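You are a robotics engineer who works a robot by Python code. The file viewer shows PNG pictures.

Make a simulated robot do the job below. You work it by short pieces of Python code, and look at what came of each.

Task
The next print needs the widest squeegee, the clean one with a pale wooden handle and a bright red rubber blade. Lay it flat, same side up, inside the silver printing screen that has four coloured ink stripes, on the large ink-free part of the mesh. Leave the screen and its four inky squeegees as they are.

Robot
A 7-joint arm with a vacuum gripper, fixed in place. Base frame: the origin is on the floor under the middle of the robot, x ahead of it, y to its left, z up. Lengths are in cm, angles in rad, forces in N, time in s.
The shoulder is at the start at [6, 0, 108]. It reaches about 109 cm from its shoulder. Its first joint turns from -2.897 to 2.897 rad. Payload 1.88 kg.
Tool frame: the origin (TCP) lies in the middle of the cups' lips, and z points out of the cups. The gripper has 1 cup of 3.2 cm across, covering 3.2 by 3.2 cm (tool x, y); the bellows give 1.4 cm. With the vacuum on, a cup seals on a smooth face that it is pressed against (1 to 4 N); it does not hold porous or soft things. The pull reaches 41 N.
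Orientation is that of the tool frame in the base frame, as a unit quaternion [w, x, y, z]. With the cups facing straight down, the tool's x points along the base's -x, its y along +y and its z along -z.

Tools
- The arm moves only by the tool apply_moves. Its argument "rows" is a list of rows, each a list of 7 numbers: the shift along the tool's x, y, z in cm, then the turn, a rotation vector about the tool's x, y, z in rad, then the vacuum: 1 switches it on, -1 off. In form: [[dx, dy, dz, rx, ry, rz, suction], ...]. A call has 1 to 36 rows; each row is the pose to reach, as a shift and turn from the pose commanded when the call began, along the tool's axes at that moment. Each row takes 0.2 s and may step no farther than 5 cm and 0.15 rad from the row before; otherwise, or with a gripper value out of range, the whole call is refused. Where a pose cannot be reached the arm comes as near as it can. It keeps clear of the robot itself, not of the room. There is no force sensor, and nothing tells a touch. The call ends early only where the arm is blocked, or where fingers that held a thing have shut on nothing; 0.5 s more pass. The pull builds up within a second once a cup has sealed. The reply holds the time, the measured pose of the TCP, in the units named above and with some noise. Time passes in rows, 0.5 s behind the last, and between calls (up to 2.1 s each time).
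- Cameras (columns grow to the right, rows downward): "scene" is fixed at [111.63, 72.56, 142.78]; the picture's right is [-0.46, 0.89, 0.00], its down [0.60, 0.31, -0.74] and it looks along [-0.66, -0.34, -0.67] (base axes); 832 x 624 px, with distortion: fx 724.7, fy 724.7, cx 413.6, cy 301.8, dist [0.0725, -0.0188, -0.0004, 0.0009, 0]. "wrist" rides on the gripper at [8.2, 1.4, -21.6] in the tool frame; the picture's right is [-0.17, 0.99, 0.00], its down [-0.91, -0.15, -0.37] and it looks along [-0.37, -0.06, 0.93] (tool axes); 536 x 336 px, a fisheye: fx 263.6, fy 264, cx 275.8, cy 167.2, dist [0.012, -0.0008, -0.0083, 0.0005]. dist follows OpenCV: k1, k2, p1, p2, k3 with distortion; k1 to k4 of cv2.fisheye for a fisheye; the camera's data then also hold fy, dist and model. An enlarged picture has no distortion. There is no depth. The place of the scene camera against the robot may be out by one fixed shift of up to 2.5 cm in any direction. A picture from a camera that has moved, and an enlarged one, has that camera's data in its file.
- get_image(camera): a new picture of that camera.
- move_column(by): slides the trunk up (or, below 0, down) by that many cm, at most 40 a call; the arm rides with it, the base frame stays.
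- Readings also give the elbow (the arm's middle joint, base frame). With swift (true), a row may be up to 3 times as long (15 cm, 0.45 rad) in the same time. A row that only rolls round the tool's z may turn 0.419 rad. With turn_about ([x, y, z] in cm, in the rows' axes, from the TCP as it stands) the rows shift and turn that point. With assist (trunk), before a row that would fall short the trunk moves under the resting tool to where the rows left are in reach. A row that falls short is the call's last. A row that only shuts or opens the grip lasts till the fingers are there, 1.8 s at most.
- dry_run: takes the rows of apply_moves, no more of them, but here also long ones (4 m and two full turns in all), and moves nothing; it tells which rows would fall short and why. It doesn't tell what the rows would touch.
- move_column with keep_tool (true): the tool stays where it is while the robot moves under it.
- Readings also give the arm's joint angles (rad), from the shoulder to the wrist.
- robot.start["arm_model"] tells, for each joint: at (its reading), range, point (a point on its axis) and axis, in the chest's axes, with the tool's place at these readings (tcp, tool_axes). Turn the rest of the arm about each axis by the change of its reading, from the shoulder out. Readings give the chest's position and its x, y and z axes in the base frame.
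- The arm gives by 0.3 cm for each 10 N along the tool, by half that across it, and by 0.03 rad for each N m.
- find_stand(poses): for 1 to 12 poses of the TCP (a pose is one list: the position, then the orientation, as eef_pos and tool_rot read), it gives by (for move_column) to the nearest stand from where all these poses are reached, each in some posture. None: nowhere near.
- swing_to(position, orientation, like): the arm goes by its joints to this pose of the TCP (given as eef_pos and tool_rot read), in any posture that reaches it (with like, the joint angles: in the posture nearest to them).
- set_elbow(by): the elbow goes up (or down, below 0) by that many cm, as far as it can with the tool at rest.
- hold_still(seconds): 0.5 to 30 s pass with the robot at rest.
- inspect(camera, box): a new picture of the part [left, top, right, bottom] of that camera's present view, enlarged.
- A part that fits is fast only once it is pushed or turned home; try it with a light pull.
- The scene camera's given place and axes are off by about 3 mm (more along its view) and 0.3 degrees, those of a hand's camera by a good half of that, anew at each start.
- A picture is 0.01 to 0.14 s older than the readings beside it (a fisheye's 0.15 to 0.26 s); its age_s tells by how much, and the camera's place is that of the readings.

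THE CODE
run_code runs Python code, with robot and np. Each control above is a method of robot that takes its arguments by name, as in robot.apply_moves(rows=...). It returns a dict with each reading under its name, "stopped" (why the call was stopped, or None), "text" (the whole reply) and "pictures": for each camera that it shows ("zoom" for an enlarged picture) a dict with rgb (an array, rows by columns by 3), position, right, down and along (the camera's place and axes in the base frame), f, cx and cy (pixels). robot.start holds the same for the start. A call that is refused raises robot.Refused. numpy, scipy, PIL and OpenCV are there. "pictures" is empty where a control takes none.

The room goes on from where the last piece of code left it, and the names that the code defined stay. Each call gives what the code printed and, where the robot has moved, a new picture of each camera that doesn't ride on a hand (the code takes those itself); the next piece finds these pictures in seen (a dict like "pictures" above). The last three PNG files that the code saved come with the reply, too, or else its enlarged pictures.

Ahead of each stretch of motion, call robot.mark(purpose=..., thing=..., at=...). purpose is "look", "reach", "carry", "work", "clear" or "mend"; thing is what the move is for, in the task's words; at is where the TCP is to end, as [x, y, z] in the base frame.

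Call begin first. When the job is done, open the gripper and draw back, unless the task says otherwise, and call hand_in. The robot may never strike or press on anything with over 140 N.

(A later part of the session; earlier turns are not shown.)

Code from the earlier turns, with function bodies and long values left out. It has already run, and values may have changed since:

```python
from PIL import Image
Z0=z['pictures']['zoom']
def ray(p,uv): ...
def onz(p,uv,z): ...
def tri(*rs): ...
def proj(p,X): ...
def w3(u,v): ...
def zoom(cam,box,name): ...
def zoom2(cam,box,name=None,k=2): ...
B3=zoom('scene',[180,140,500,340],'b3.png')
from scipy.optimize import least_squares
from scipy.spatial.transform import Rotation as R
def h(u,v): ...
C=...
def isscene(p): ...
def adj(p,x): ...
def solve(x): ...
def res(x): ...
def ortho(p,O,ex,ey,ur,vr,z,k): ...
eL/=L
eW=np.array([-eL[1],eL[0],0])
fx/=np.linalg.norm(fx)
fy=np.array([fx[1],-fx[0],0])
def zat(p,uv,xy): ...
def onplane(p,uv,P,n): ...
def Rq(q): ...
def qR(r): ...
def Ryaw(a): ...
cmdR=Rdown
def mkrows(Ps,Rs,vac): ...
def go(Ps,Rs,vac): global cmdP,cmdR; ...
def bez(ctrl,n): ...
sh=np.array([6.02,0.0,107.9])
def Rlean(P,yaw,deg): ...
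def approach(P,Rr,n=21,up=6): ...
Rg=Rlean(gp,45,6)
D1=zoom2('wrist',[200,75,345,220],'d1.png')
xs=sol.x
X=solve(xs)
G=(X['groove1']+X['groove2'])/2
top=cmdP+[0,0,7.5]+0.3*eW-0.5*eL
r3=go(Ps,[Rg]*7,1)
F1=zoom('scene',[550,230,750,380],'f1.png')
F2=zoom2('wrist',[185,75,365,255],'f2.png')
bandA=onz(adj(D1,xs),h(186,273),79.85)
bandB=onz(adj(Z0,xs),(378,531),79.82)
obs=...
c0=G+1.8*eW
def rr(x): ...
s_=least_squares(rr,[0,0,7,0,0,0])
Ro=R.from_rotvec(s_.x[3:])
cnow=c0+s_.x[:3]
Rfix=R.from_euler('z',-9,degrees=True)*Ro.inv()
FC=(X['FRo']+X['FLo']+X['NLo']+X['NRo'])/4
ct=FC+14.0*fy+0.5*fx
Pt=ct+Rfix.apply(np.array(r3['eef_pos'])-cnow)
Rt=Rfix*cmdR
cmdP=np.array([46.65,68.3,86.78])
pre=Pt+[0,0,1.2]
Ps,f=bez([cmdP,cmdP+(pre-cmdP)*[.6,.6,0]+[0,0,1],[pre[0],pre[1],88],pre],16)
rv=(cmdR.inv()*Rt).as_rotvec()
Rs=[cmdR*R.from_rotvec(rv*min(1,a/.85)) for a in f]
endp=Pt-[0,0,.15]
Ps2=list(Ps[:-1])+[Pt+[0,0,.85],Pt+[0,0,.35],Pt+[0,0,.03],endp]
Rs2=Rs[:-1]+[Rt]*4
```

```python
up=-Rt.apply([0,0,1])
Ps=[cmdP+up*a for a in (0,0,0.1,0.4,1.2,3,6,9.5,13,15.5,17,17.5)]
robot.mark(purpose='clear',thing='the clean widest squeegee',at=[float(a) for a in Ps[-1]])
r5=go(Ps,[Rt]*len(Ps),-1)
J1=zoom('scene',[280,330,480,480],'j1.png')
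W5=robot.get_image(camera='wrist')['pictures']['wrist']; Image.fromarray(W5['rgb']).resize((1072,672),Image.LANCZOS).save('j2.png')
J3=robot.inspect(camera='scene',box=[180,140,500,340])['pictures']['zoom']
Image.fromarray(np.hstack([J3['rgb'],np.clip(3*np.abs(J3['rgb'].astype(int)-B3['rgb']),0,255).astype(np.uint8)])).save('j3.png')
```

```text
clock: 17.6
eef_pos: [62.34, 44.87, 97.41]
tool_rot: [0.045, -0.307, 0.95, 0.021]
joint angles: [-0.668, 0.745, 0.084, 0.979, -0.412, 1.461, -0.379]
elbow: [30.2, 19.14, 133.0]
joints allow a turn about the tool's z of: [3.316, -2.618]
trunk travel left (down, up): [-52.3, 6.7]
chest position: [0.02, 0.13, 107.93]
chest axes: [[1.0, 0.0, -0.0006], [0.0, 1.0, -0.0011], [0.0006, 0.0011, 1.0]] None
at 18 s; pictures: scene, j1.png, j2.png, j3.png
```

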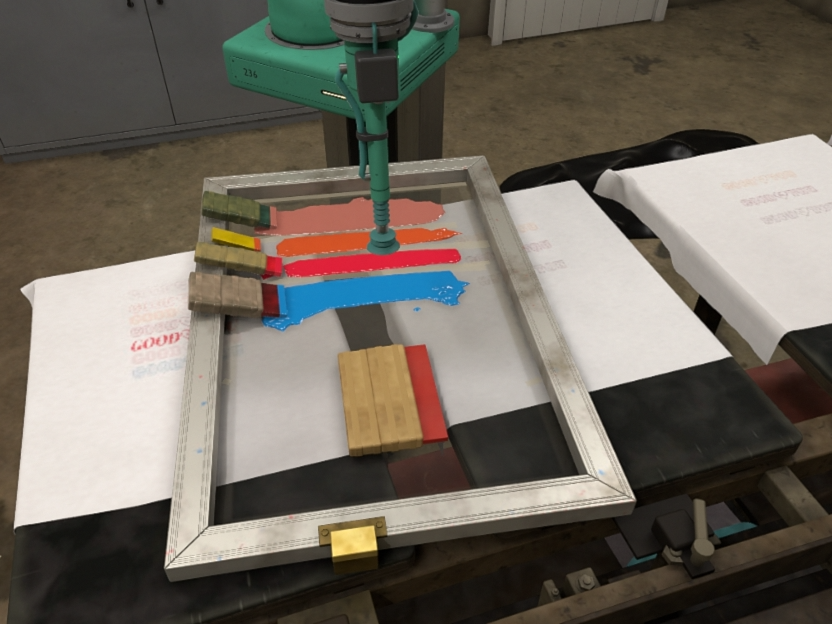

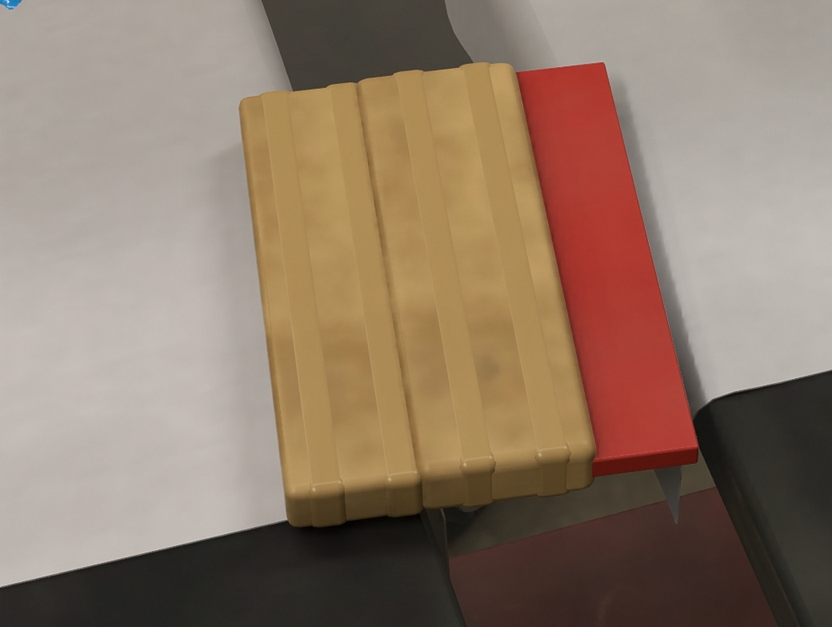

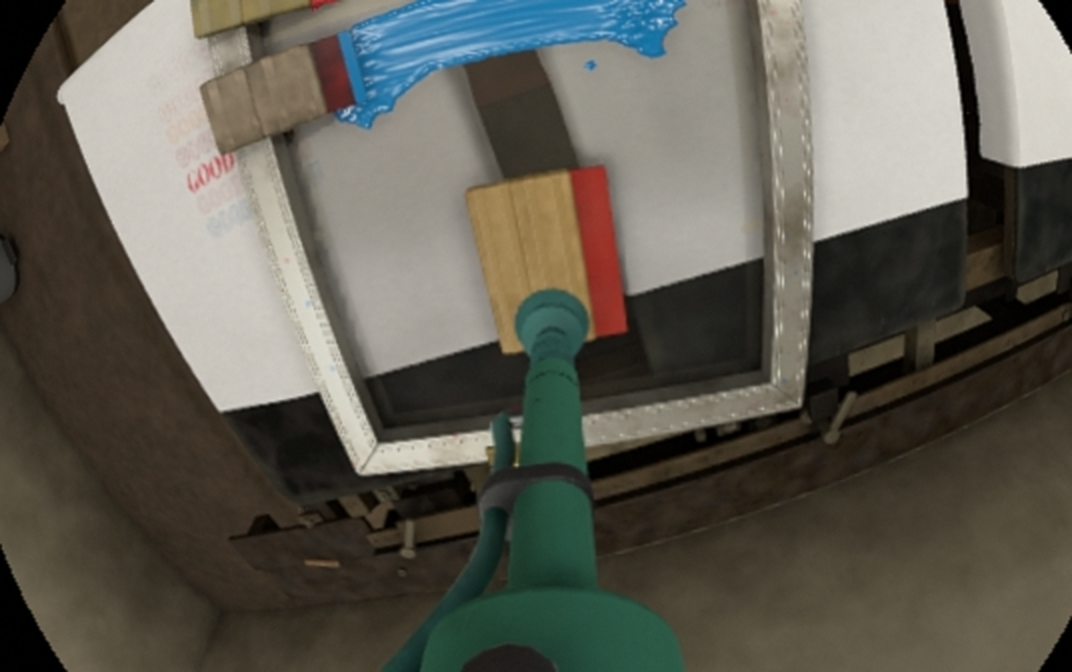

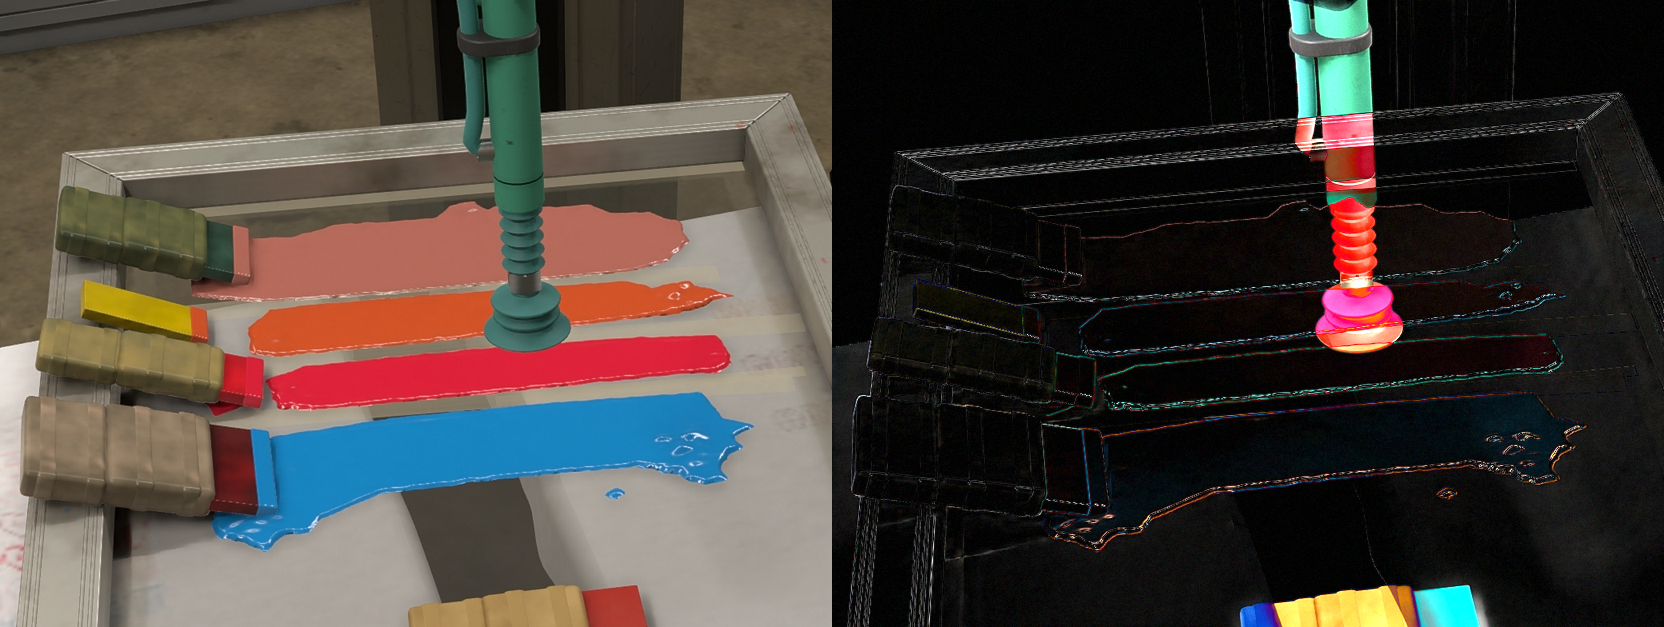

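Request:
hand_in()

```text
Handed in.
```

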